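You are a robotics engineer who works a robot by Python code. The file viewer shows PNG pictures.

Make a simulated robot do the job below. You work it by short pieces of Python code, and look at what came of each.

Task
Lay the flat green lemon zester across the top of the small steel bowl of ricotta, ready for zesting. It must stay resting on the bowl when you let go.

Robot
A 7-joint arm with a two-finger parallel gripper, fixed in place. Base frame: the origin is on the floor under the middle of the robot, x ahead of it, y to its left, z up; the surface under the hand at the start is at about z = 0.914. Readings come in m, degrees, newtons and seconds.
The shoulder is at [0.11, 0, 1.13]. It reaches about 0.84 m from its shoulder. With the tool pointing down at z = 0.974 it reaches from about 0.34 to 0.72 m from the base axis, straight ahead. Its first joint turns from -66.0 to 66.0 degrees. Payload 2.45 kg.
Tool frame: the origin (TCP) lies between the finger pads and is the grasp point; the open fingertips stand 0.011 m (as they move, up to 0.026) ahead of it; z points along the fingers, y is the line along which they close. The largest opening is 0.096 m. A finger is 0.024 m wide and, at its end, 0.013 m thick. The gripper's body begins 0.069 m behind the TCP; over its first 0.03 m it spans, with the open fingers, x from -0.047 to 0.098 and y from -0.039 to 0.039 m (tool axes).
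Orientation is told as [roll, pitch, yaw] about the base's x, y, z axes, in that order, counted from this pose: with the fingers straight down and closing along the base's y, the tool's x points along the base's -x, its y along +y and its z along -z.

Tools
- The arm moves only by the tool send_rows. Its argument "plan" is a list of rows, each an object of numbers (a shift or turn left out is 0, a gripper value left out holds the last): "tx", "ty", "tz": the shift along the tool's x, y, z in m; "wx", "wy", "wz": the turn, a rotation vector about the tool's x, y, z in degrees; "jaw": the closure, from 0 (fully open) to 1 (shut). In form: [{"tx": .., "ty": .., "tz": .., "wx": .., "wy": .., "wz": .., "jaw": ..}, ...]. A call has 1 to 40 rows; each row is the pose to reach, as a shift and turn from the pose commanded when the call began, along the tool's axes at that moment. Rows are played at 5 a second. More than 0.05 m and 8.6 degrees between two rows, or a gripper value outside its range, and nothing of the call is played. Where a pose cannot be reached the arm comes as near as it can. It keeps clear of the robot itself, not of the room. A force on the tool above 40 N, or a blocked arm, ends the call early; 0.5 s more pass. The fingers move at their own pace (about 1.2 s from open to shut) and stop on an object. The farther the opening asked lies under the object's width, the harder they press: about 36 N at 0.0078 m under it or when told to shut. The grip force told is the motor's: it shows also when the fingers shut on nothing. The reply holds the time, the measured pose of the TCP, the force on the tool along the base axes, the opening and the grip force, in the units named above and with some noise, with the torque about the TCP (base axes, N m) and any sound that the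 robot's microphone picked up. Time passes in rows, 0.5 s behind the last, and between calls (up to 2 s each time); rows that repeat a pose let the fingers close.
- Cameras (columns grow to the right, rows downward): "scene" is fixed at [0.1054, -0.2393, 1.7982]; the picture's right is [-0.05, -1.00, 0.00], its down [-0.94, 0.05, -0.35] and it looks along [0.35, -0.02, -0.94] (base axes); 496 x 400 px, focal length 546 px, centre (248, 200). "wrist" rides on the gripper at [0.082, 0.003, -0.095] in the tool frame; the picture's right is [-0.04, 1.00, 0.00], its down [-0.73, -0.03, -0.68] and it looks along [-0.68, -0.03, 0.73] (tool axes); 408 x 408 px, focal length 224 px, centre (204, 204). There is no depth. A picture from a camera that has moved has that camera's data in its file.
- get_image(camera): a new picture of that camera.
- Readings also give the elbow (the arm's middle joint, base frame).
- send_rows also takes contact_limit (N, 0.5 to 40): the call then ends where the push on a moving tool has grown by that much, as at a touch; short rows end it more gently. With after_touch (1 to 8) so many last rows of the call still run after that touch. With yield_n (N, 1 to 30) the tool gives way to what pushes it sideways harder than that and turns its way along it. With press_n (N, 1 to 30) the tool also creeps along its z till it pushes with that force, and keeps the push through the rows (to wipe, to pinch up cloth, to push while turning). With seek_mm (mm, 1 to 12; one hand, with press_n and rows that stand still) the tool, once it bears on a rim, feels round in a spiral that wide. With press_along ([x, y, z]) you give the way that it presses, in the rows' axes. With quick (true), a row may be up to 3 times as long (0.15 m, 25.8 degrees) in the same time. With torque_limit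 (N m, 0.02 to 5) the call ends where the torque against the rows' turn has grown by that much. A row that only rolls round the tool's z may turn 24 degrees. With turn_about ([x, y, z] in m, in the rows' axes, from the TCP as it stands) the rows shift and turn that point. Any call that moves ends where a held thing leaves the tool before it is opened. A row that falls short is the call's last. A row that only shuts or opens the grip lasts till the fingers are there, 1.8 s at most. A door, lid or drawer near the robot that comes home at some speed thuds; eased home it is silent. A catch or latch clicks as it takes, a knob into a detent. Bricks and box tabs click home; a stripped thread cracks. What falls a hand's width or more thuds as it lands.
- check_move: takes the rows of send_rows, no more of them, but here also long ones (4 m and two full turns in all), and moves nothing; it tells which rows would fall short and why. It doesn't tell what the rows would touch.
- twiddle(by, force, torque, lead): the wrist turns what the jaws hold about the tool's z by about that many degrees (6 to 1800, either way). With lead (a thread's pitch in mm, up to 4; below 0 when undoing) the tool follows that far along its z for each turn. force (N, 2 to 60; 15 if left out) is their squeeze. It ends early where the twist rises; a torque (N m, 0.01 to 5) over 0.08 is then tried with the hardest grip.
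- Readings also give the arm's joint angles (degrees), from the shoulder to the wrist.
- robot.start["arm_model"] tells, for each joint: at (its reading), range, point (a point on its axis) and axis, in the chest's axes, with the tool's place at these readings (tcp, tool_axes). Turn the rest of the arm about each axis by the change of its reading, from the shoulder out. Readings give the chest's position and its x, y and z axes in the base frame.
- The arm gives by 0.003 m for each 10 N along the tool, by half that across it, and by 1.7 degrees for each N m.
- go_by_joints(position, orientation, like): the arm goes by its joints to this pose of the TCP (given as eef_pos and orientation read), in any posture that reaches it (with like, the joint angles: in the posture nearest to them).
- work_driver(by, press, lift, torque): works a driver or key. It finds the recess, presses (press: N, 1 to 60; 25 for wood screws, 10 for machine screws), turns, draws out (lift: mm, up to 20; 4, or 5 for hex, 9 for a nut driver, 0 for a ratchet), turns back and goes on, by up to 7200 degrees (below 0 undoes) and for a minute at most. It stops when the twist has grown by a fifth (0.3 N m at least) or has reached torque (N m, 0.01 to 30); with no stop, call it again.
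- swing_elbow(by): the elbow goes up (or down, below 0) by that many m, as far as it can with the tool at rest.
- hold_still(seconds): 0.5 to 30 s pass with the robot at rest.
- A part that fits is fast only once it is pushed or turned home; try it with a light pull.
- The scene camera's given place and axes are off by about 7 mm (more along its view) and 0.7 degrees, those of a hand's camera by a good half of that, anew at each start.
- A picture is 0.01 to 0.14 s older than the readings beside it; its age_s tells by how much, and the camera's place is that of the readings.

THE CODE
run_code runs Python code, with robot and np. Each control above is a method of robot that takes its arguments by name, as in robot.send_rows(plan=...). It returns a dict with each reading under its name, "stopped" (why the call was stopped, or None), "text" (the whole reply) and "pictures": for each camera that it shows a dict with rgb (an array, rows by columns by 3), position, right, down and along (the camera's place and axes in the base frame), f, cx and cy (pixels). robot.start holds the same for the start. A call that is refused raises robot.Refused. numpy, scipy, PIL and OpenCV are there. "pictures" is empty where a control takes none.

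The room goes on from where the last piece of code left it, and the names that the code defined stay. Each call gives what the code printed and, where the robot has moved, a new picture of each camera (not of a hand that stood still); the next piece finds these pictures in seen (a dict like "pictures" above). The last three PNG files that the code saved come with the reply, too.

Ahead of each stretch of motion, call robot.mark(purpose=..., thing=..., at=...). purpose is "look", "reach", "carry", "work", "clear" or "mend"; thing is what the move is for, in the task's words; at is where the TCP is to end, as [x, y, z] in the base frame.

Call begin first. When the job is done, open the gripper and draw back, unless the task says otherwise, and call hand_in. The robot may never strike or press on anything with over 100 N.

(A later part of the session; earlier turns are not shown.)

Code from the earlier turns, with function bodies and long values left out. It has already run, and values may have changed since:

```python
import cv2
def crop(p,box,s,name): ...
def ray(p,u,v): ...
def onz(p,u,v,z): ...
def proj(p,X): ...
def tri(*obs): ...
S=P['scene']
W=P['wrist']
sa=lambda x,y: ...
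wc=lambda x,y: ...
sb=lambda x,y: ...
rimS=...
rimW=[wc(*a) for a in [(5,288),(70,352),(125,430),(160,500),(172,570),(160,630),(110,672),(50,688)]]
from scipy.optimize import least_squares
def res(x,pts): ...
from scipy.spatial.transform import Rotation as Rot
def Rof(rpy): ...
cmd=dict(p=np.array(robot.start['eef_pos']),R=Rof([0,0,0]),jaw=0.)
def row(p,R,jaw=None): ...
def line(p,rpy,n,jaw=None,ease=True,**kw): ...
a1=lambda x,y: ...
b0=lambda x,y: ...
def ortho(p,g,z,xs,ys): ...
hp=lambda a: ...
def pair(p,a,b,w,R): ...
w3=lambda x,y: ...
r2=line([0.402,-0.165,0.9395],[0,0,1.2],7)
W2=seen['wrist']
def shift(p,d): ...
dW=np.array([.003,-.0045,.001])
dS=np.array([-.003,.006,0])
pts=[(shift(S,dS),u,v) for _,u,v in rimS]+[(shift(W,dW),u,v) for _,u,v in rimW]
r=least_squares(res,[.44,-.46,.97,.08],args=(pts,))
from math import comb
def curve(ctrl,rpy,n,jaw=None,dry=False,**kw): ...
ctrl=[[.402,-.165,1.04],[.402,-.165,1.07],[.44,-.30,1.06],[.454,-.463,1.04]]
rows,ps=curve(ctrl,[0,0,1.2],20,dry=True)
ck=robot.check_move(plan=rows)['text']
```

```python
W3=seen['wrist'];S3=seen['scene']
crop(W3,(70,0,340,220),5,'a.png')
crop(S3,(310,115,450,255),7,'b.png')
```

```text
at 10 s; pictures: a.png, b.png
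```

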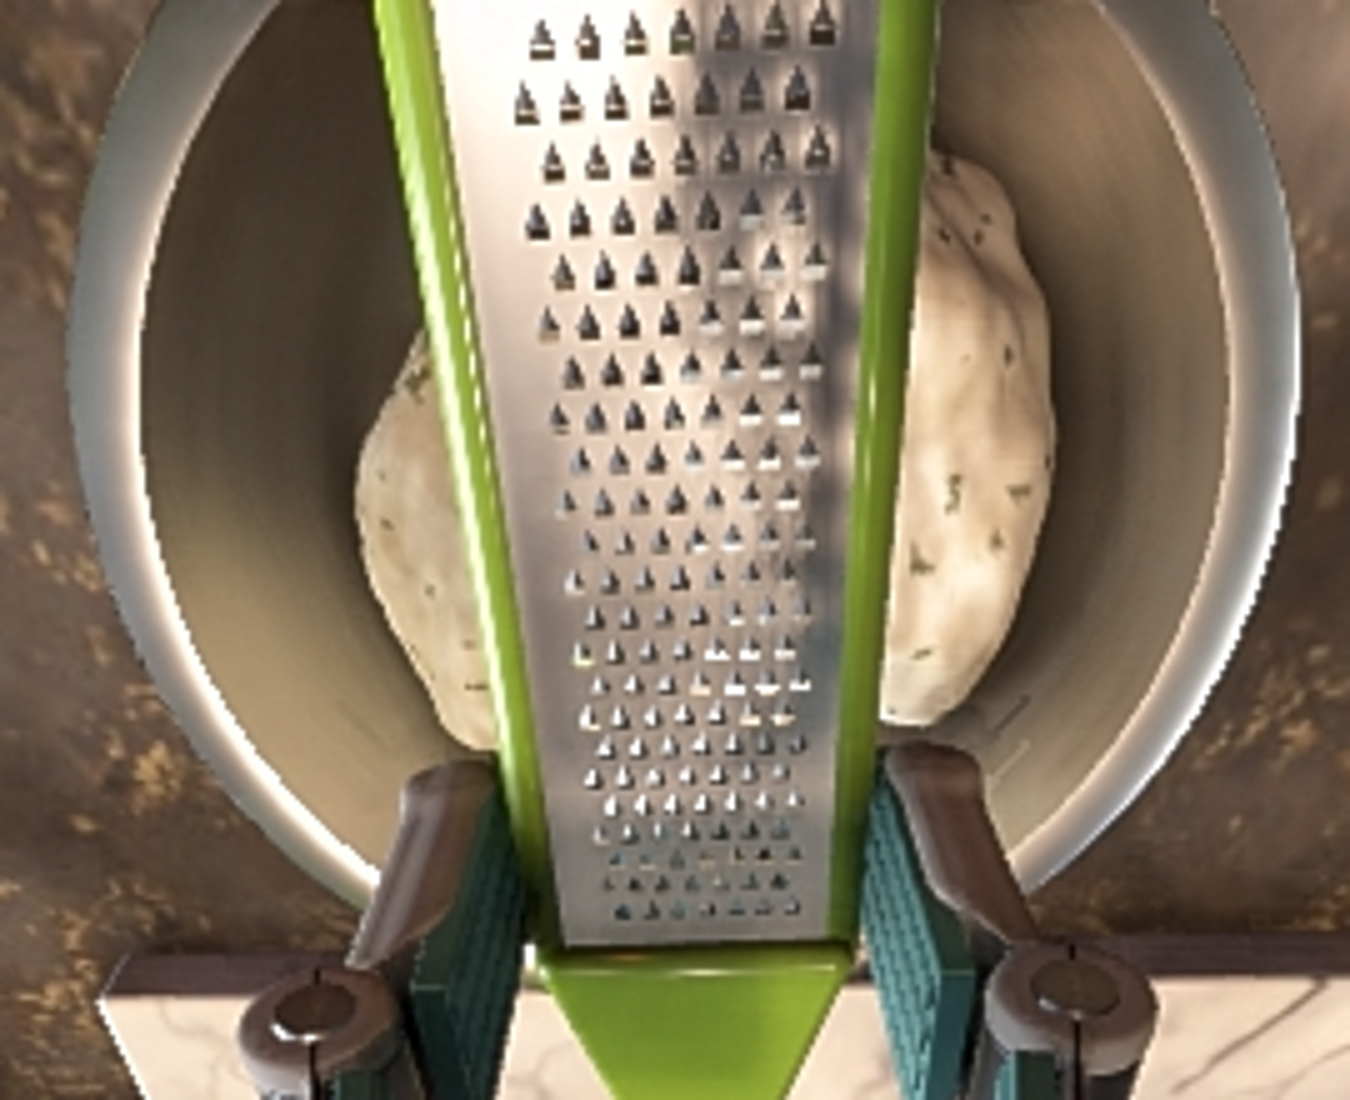

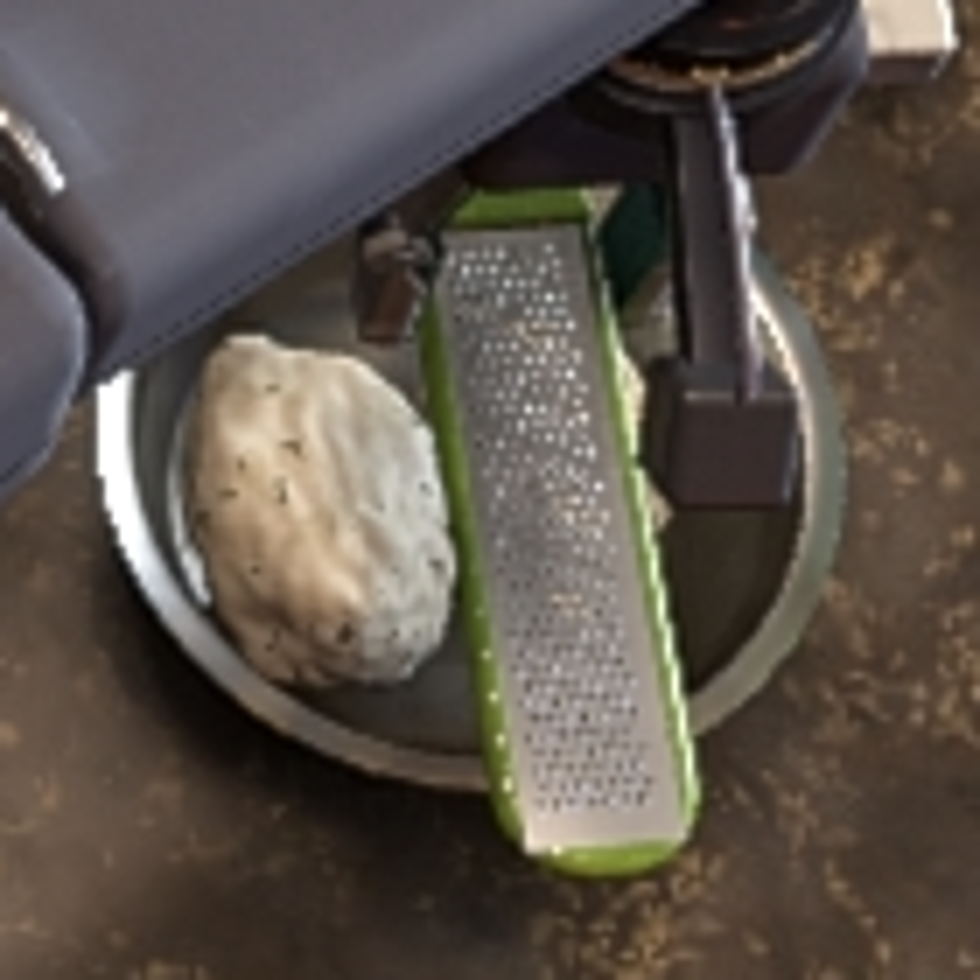

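```python
a3=lambda x,y:(shift(W3,dW),70+x/5,y/5)
rim3=[a3(*q) for q in [(143,2),(95,140),(68,350),(85,530),(150,685),(240,810),(350,912),(1215,5),(1270,140),(1302,350),(1288,510),(1235,660),(1140,795),(1040,888)]]
rw=[(shift(W,dW),u,v) for _,u,v in rimW]
for nm,pp in (('wrist',rim3+rw),('all',rim3+pts)):
    r=least_squares(res,[.44,-.46,.97,.08],args=(pp,));print(nm,r.x.round(4),np.abs(r.fun).max().round(4))
sbb=lambda x,y:(shift(S,dS),310+x/7,115+y/7)
for a,b in [((955,495),(282,490)),((920,565),(293,446)),((1020,492),(229,493)),((922,654),(272,387)),((387,525),(598,387))]:
    print(tri(a3(*a),sbb(*b)))
print('blade end',tri(a3(566,947),sbb(582,226)),tri(a3(828,938),sbb(443,236)))
print('tip',onz(*sbb(615,878),1.019))
```

```text
wrist [ 0.4418 -0.4653  0.9636  0.09  ] 0.0019
all [ 0.4413 -0.4645  0.9638  0.0894] 0.0026
(array([ 0.4358, -0.4213,  0.9473]), [0.0001, 0.0001])
(array([ 0.4471, -0.4253,  0.9468]), [0.0, 0.0])
(array([ 0.4372, -0.4095,  0.9426]), [0.0001, 0.0001])
(array([ 0.4637, -0.4225,  0.9448]), [0.0001, 0.0001])
(array([ 0.4205, -0.4862,  1.0221]), [0.0113, 0.0113])
blade end (array([ 0.4683, -0.481 ,  1.0203]), [0.0012, 0.0012]) (array([ 0.4651, -0.4474,  1.0241]), [0.0003, 0.0003])
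tip [ 0.3161244  -0.46573858  1.019     ]
at 10 s; pictures: none, as the robot has not moved
```

```python
robot.mark(purpose='carry',thing='green lemon zester',at=[.455,-.464,0.991])
zs=list(np.arange(1.035,0.9995,-.005))+[.997,.995,.9935,.992,.991,.990,.989,.988,.987,.986]
rows=[row([.455,-.464,z],Rof([0,0,1.2])) for z in zs]
r5=robot.send_rows(plan=rows,contact_limit=2.5);print(r5['stopped']);print(r5['text'])
```

```text
stopped in row 12: the force on the tool changed by as much as was asked; the commanded pose now lies on the row's line, as far along as the tool got
t: 12.8
eef_pos: [0.4546, -0.4644, 0.9984]
orientation: [0.1, -0.1, 1.0]
contact_force: [-1.1, 0.6, 1.0]
torque: [0.02, -0.07, -0.01]
opening: 0.0437
grasp_force: 30.4
joint angles: [51.3, 57.8, -5.4, 50.0, 4.9, 72.4, -56.7]
elbow: [0.2847, -0.2266, 1.2787]
joints allow a turn about the tool's z of: [250.0, -120.0]
chest position: [0.1101, -0.0008, 1.1295]
chest axes: [[1.0, 0.0, 0.0], [0.0, 1.0, 0.0], [0.0, 0.0, 1.0]]
stopped in row 12: the force on the tool changed by as much as was asked; the commanded pose now lies on the row's line, as far along as the tool got
at 13 s; pictures: scene, wrist
```

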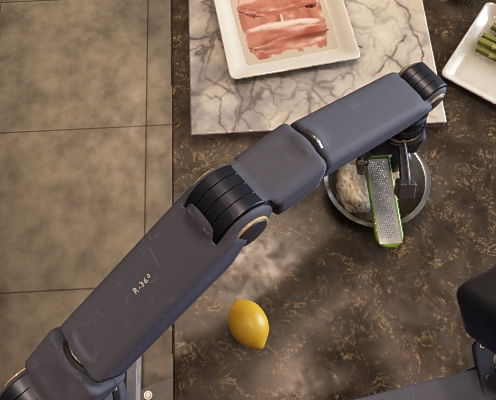

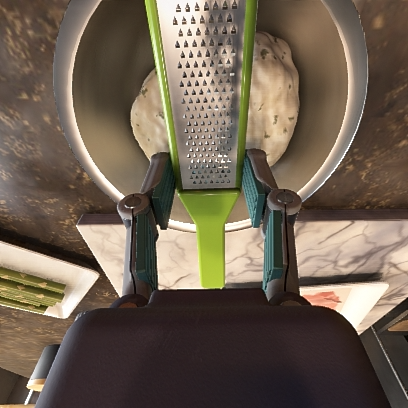

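```python
W4=seen['wrist'];S4=seen['scene']
print(W4['position'],W3['position'],W2['position'])
crop(W4,(40,0,380,300),4,'a.png')
crop(S4,(310,115,450,255),7,'b.png')
crop(W2,(40,0,380,300),4,'c.png')
```

```text
[ 0.3715 -0.4631  1.0934] [ 0.3721 -0.4618  1.1364] [ 0.3174 -0.161   1.0366]
at 13 s; pictures: a.png, b.png, c.png
```

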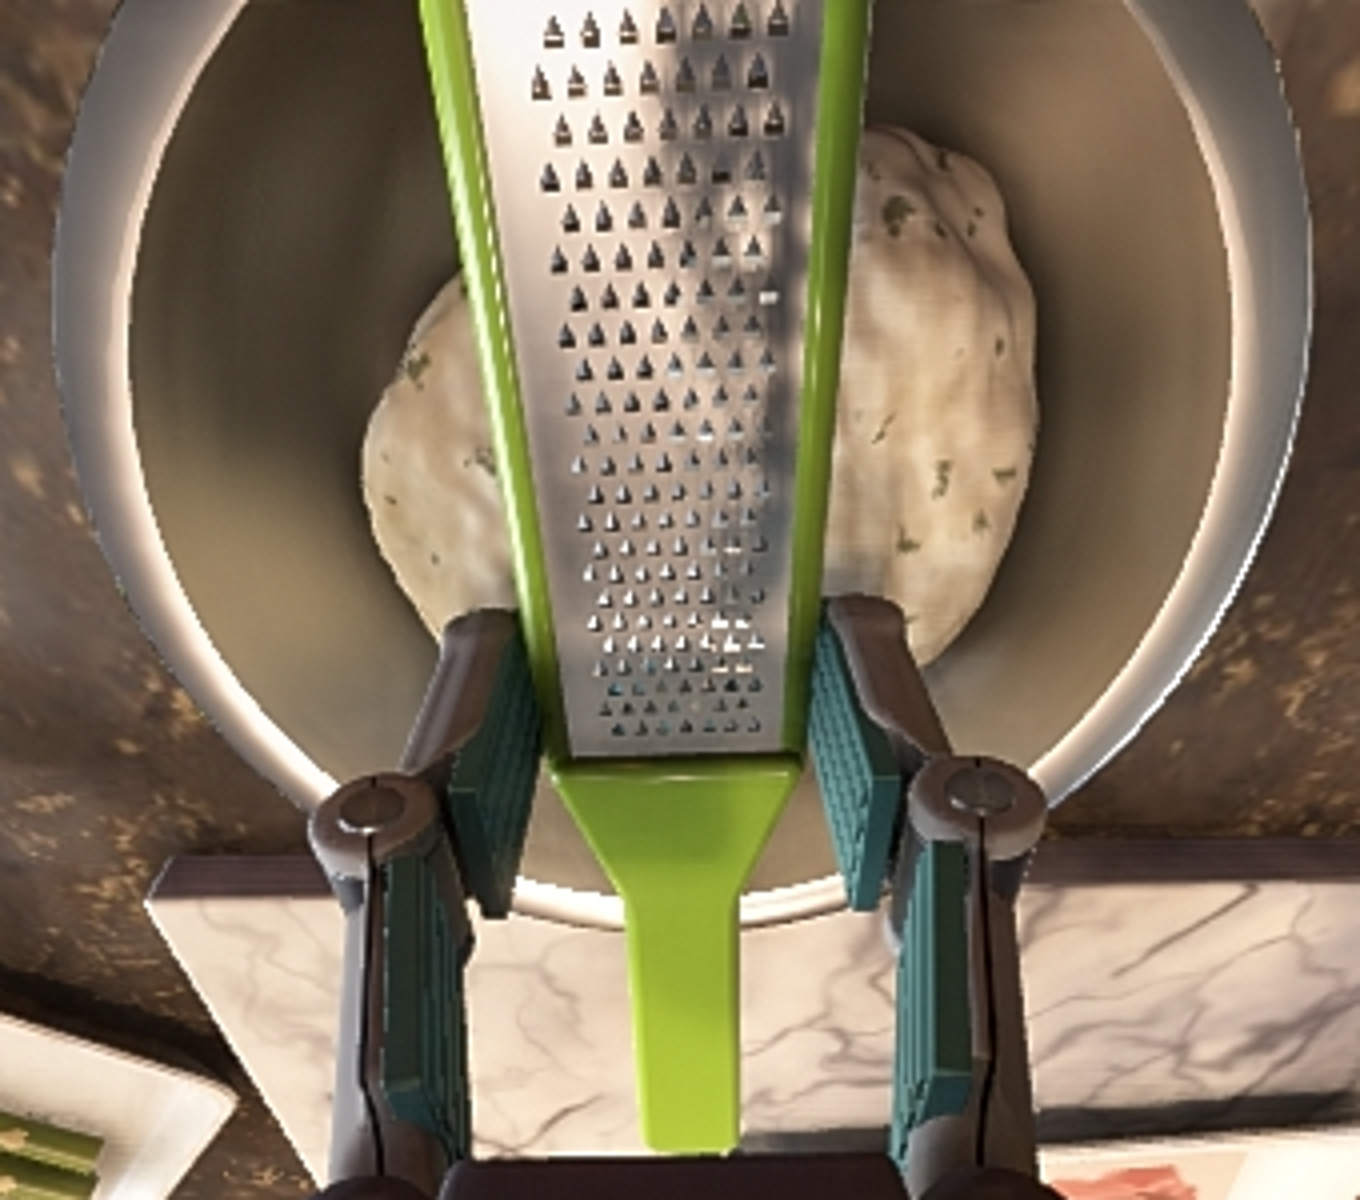

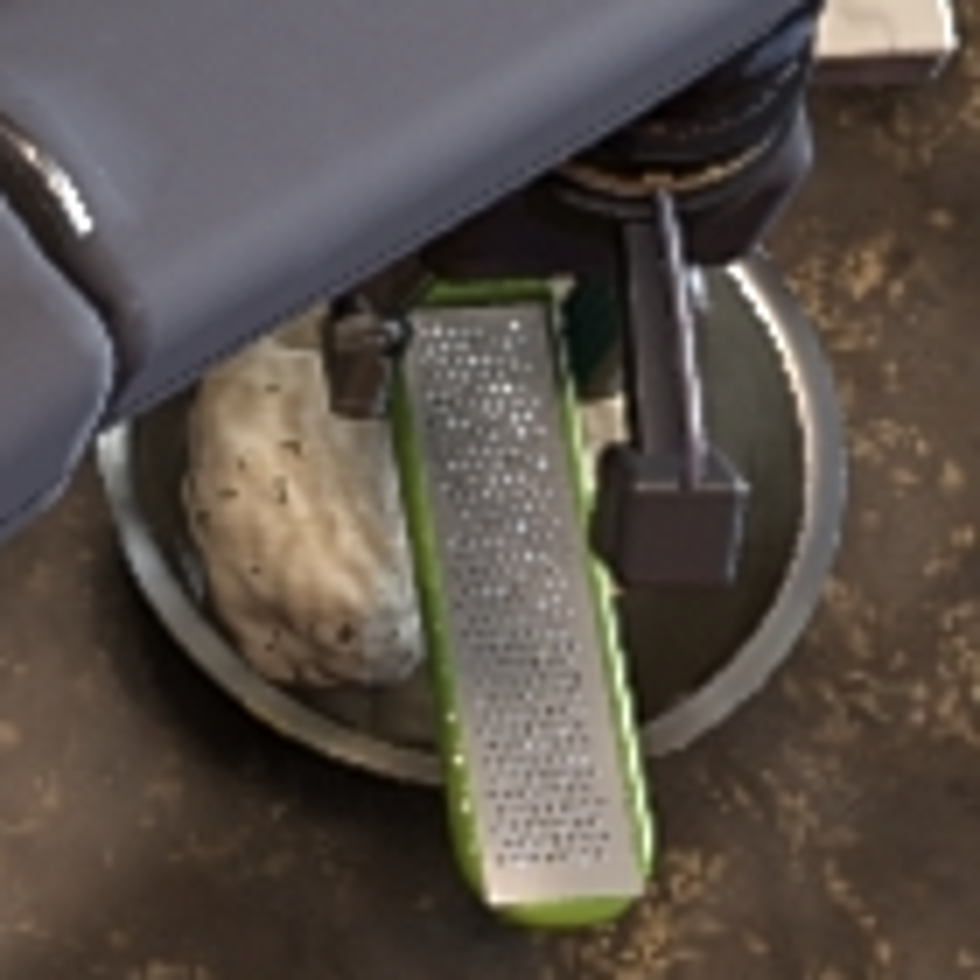

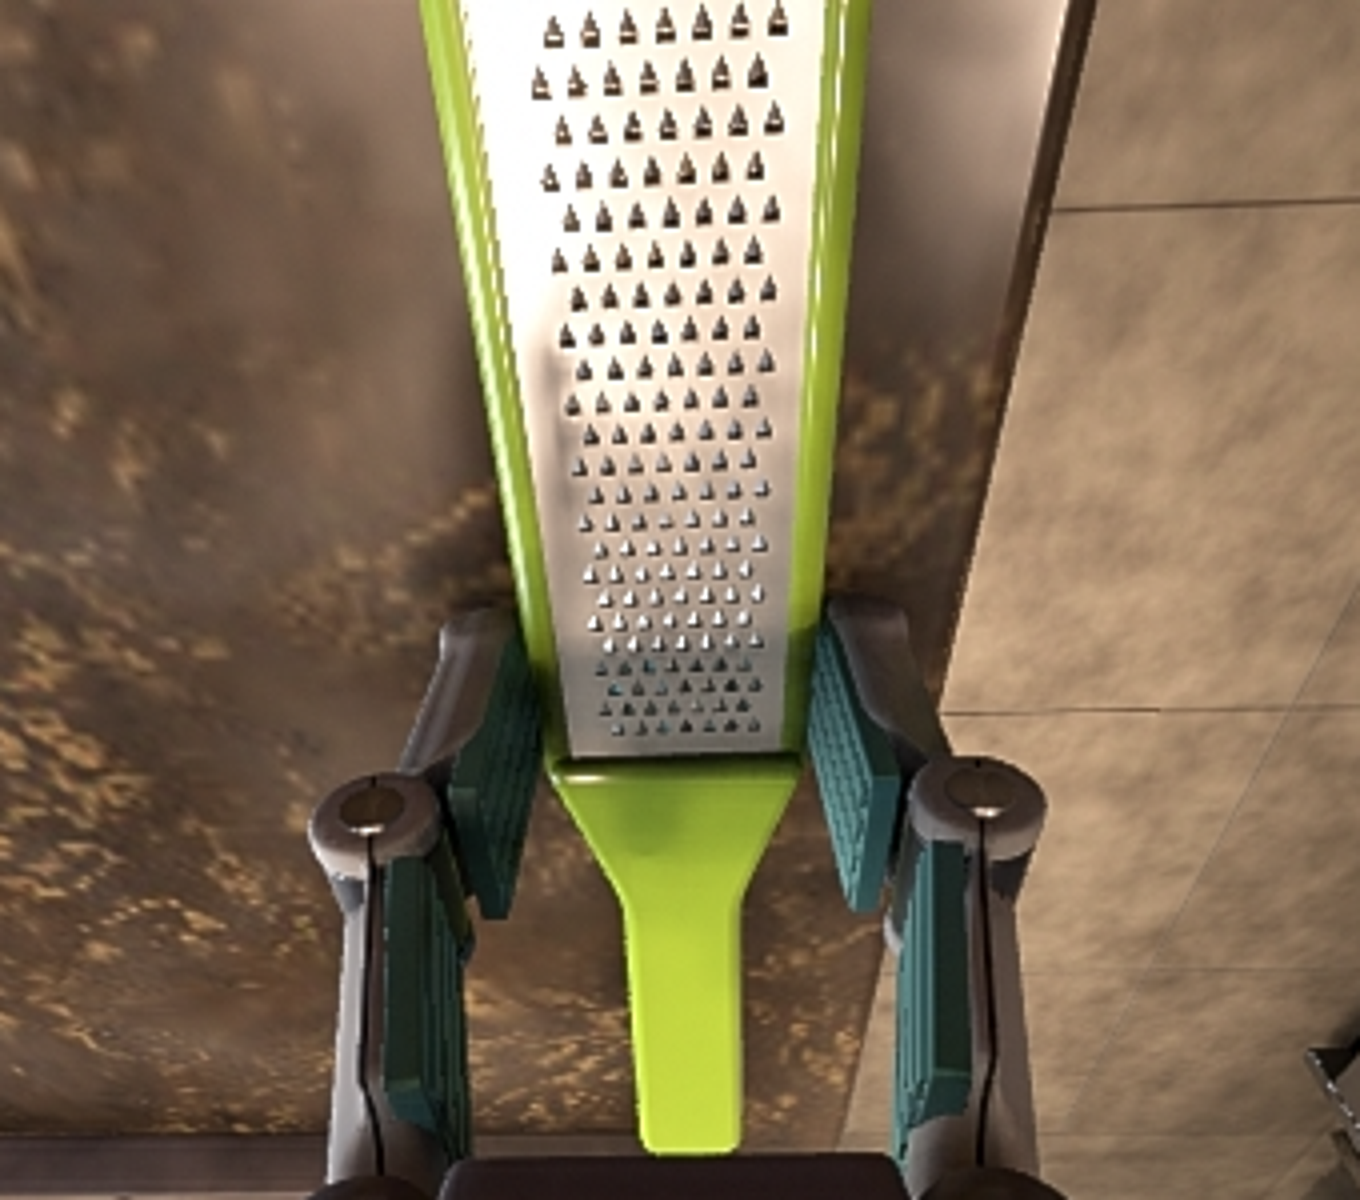

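```python
a4=lambda x,y:(shift(W4,dW),40+x/4,y/4)
out4=[a4(*q) for q in [(118,2),(75,110),(52,280),(70,450),(120,595),(210,730),(305,820),(570,918),(620,927),(745,925),(830,908),(1060,800),(1170,700),(1260,565),(1305,400),(1308,240),(1285,90),(1255,2)]]
in4=[a4(*q) for q in [(248,2),(165,150),(128,330),(145,490),(205,635),(290,740),(530,878),(610,893),(750,890),(835,872),(1040,760),(1140,650),(1210,510),(1235,350),(1215,190),(1125,2)]]
in3=[a3(*q) for q in [(280,2),(190,160),(142,350),(150,530),(200,670),(290,795),(380,868),(1095,2),(1180,160),(1228,370),(1215,530),(1165,670),(1085,790),(1010,855)]]
for nm,pp in(('outer',out4+rim3+rw),('inner',in4+in3)):
    r=least_squares(res,[.44,-.46,.97,.08],args=(pp,));print(nm,r.x.round(4),np.abs(r.fun).max().round(4))
```

```text
outer [ 0.4413 -0.4653  0.9635  0.0901] 0.0022
inner [ 0.4419 -0.4651  0.9599  0.082 ] 0.0016
at 13 s; pictures: none, as the robot has not moved
```

```python
g=robot.get_image(camera='wrist');print(g['text'])
if 'contact_force' in g:
    G=[g]+[robot.get_image(camera='wrist') for _ in range(7)]
    for k in('contact_force','torque','eef_pos','orientation'):
        print(k,np.mean([x[k] for x in G],0).round(4),np.std([x[k] for x in G],0).round(4))
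    print([x['t'] for x in G])
else:
    h=robot.hold_still(seconds=0.6);print(h['text'])
```

```text
taken
t: 13.4
eef_pos: [0.4548, -0.4646, 0.997]
orientation: [0.1, -0.1, 1.0]
contact_force: [0.2, -0.1, 0.3]
mean force: [-0.02, -0.12, 0.64]
torque: [-0.02, -0.09, -0.04]
opening: 0.0437
grasp_force: 30.2
joint angles: [51.2, 57.7, -5.5, 50.3, 4.9, 72.3, -56.7]
elbow: [0.287, -0.2244, 1.2779]
chest position: [0.1101, -0.0008, 1.1295]
chest axes: [[1.0, 0.0, 0.0], [0.0, 1.0, 0.0], [0.0, 0.0, 1.0]]
at 13 s; pictures: scene, wrist
```

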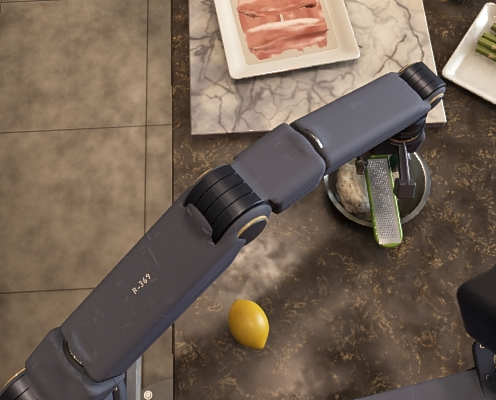

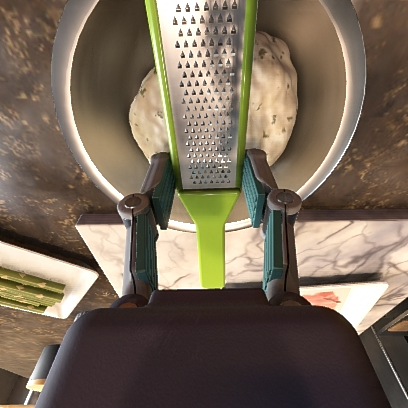

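```python
cmd.update(p=np.array(h['eef_pos']),R=Rof([0,0,1.2]))
end=cmd['p']+[0,0,.14]
robot.mark(purpose='clear',thing='green lemon zester',at=[float(x) for x in end.round(3)])
rows=[row(cmd['p'],cmd['R'],0.3)]
for i in range(1,9):
    s=i/8;s=s*s*(3-2*s);rows.append(row(cmd['p']+(end-cmd['p'])*s,cmd['R'],0.3 if i<2 else 0.))
r6=robot.send_rows(plan=rows);cmd.update(p=end);print(r6['text'])
```

```text
t: 16.2
eef_pos: [0.4526, -0.4646, 1.1374]
orientation: [0.1, -0.1, 1.0]
contact_force: [0.5, -0.1, -0.1]
torque: [0.02, 0.02, 0.0]
opening: 0.0959
grasp_force: 0.1
joint angles: [52.6, 58.6, -5.3, 21.4, 4.6, 100.1, -55.5]
elbow: [0.2855, -0.2289, 1.2739]
joints allow a turn about the tool's z of: [230.0, -120.0]
chest position: [0.1101, -0.0008, 1.1295]
chest axes: [[1.0, 0.0, 0.0], [0.0, 1.0, 0.0], [0.0, 0.0, 1.0]]
at 16 s; pictures: scene, wrist
```

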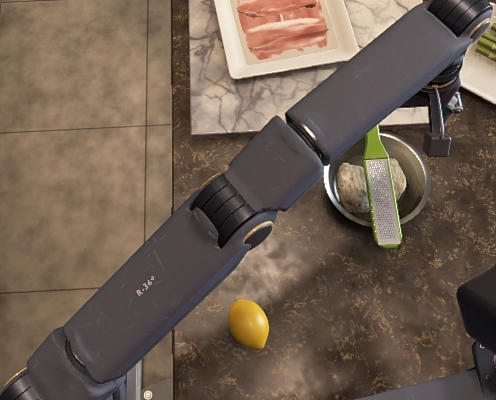

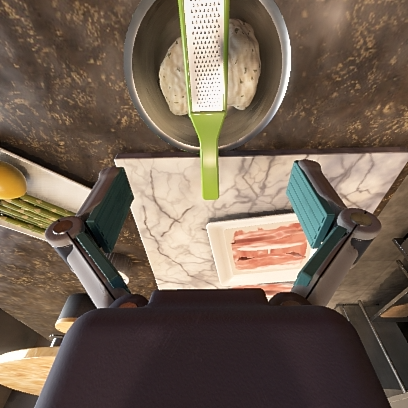

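```python
W5=seen['wrist'];S5=seen['scene']
print(robot.hold_still(seconds=1.0)['text'])
S6=robot.get_image(camera='scene')['pictures']['scene'];W6=robot.get_image(camera='wrist')['pictures']['wrist']
def gm(p,box):
    hsv=cv2.cvtColor(p['rgb'],cv2.COLOR_RGB2HSV)[box[1]:box[3],box[0]:box[2]]
    m=(hsv[...,0]>30)&(hsv[...,0]<50)&(hsv[...,1]>130)&(hsv[...,2]>80);v,u=np.nonzero(m)
    return round(u.mean()+box[0],1),round(v.mean()+box[1],1),v.max()+box[1]
print(gm(W5,(170,0,240,210)),gm(W6,(170,0,240,210)),gm(S5,(350,120,420,260)),gm(S6,(350,120,420,260)),gm(S4,(350,120,420,260)))
print('handle end',tri((shift(W6,dW),210.5,199.5),a4(692,1152)))
crop(S6,(310,115,450,255),7,'a.png');crop(W6,(110,0,310,210),5,'b.png')
```

```text
t: 17.2
eef_pos: [0.4526, -0.4645, 1.137]
orientation: [0.1, -0.1, 1.0]
contact_force: [-0.2, 0.1, -1.0]
mean force: [0.03, 0.04, -0.26]
torque: [0.02, 0.04, -0.02]
opening: 0.0959
grasp_force: 0.0
joint angles: [52.6, 58.6, -5.3, 21.5, 4.6, 100.1, -55.5]
elbow: [0.2855, -0.2289, 1.2739]
chest position: [0.1101, -0.0008, 1.1295]
chest axes: [[1.0, 0.0, 0.0], [0.0, 1.0, 0.0], [0.0, 0.0, 1.0]]
(np.float64(209.2), np.float64(123.3), np.int64(198)) (np.float64(208.7), np.float64(123.2), np.int64(199)) (np.float64(373.8), np.float64(162.0), np.int64(247)) (np.float64(373.8), np.float64(161.8), np.int64(247)) (np.float64(380.3), np.float64(226.9), np.int64(246))
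handle end (array([ 0.5964, -0.4623,  0.9828]), [0.0007, 0.0007])
at 17 s; pictures: scene, wrist, a.png, b.png
```

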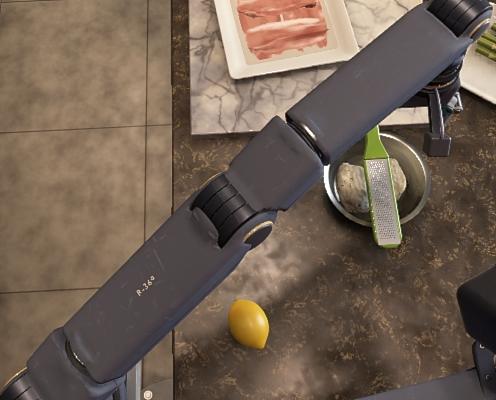

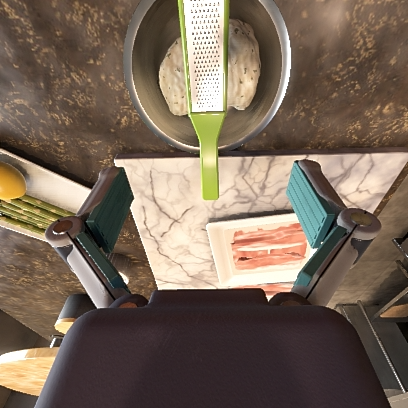

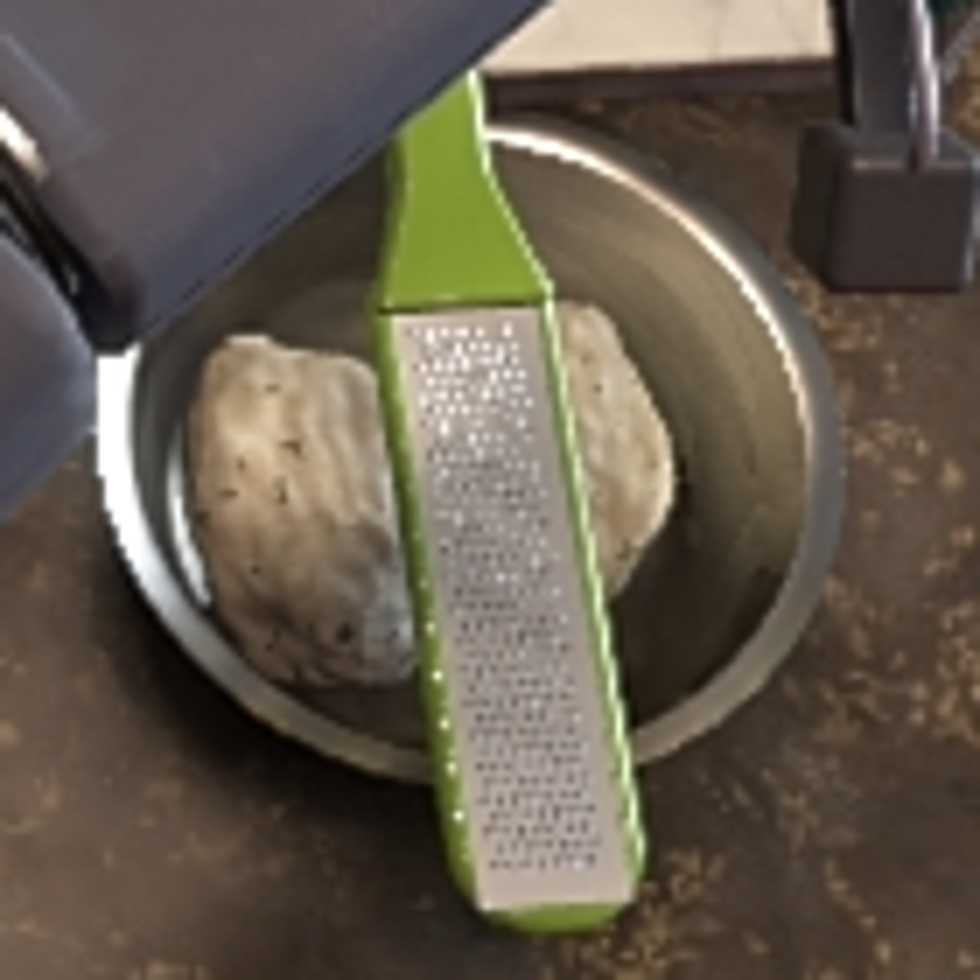

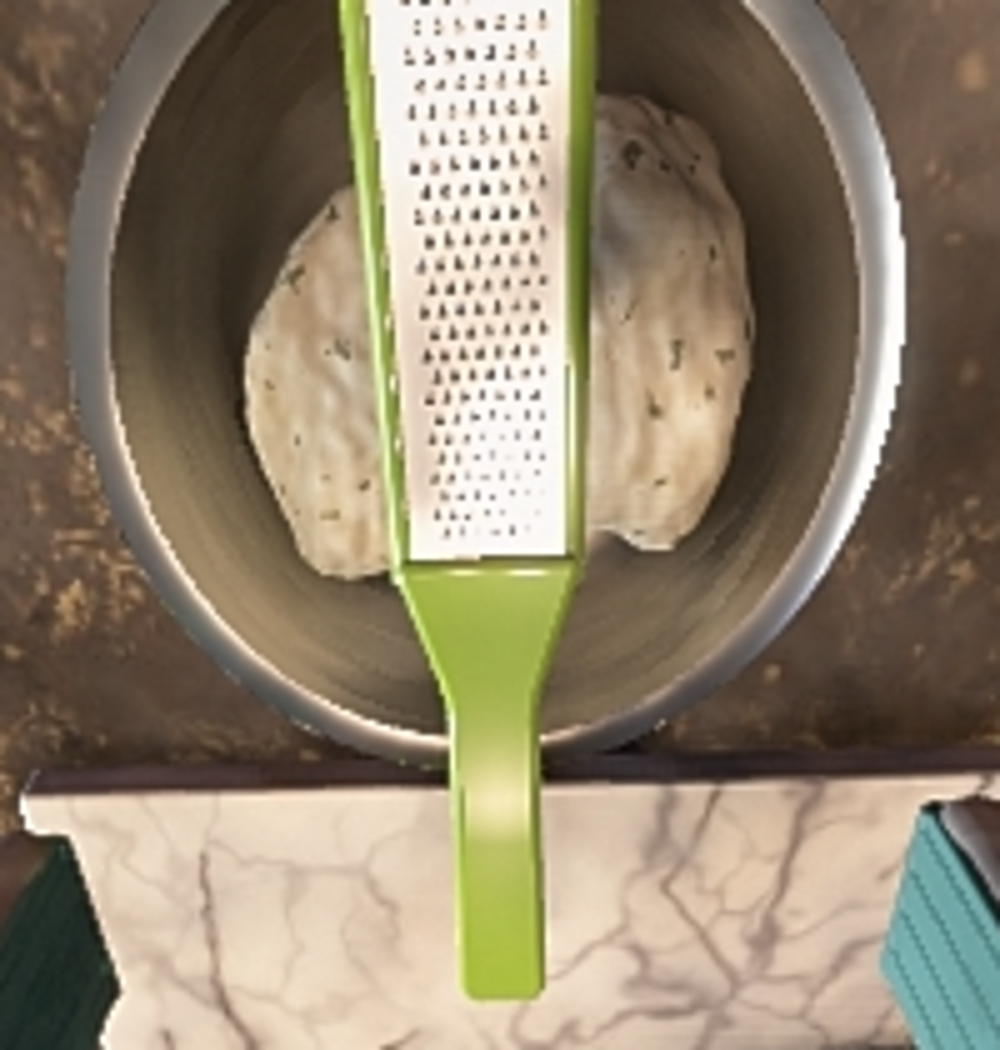

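Request:
hand_in()

```text
Handed in.
```

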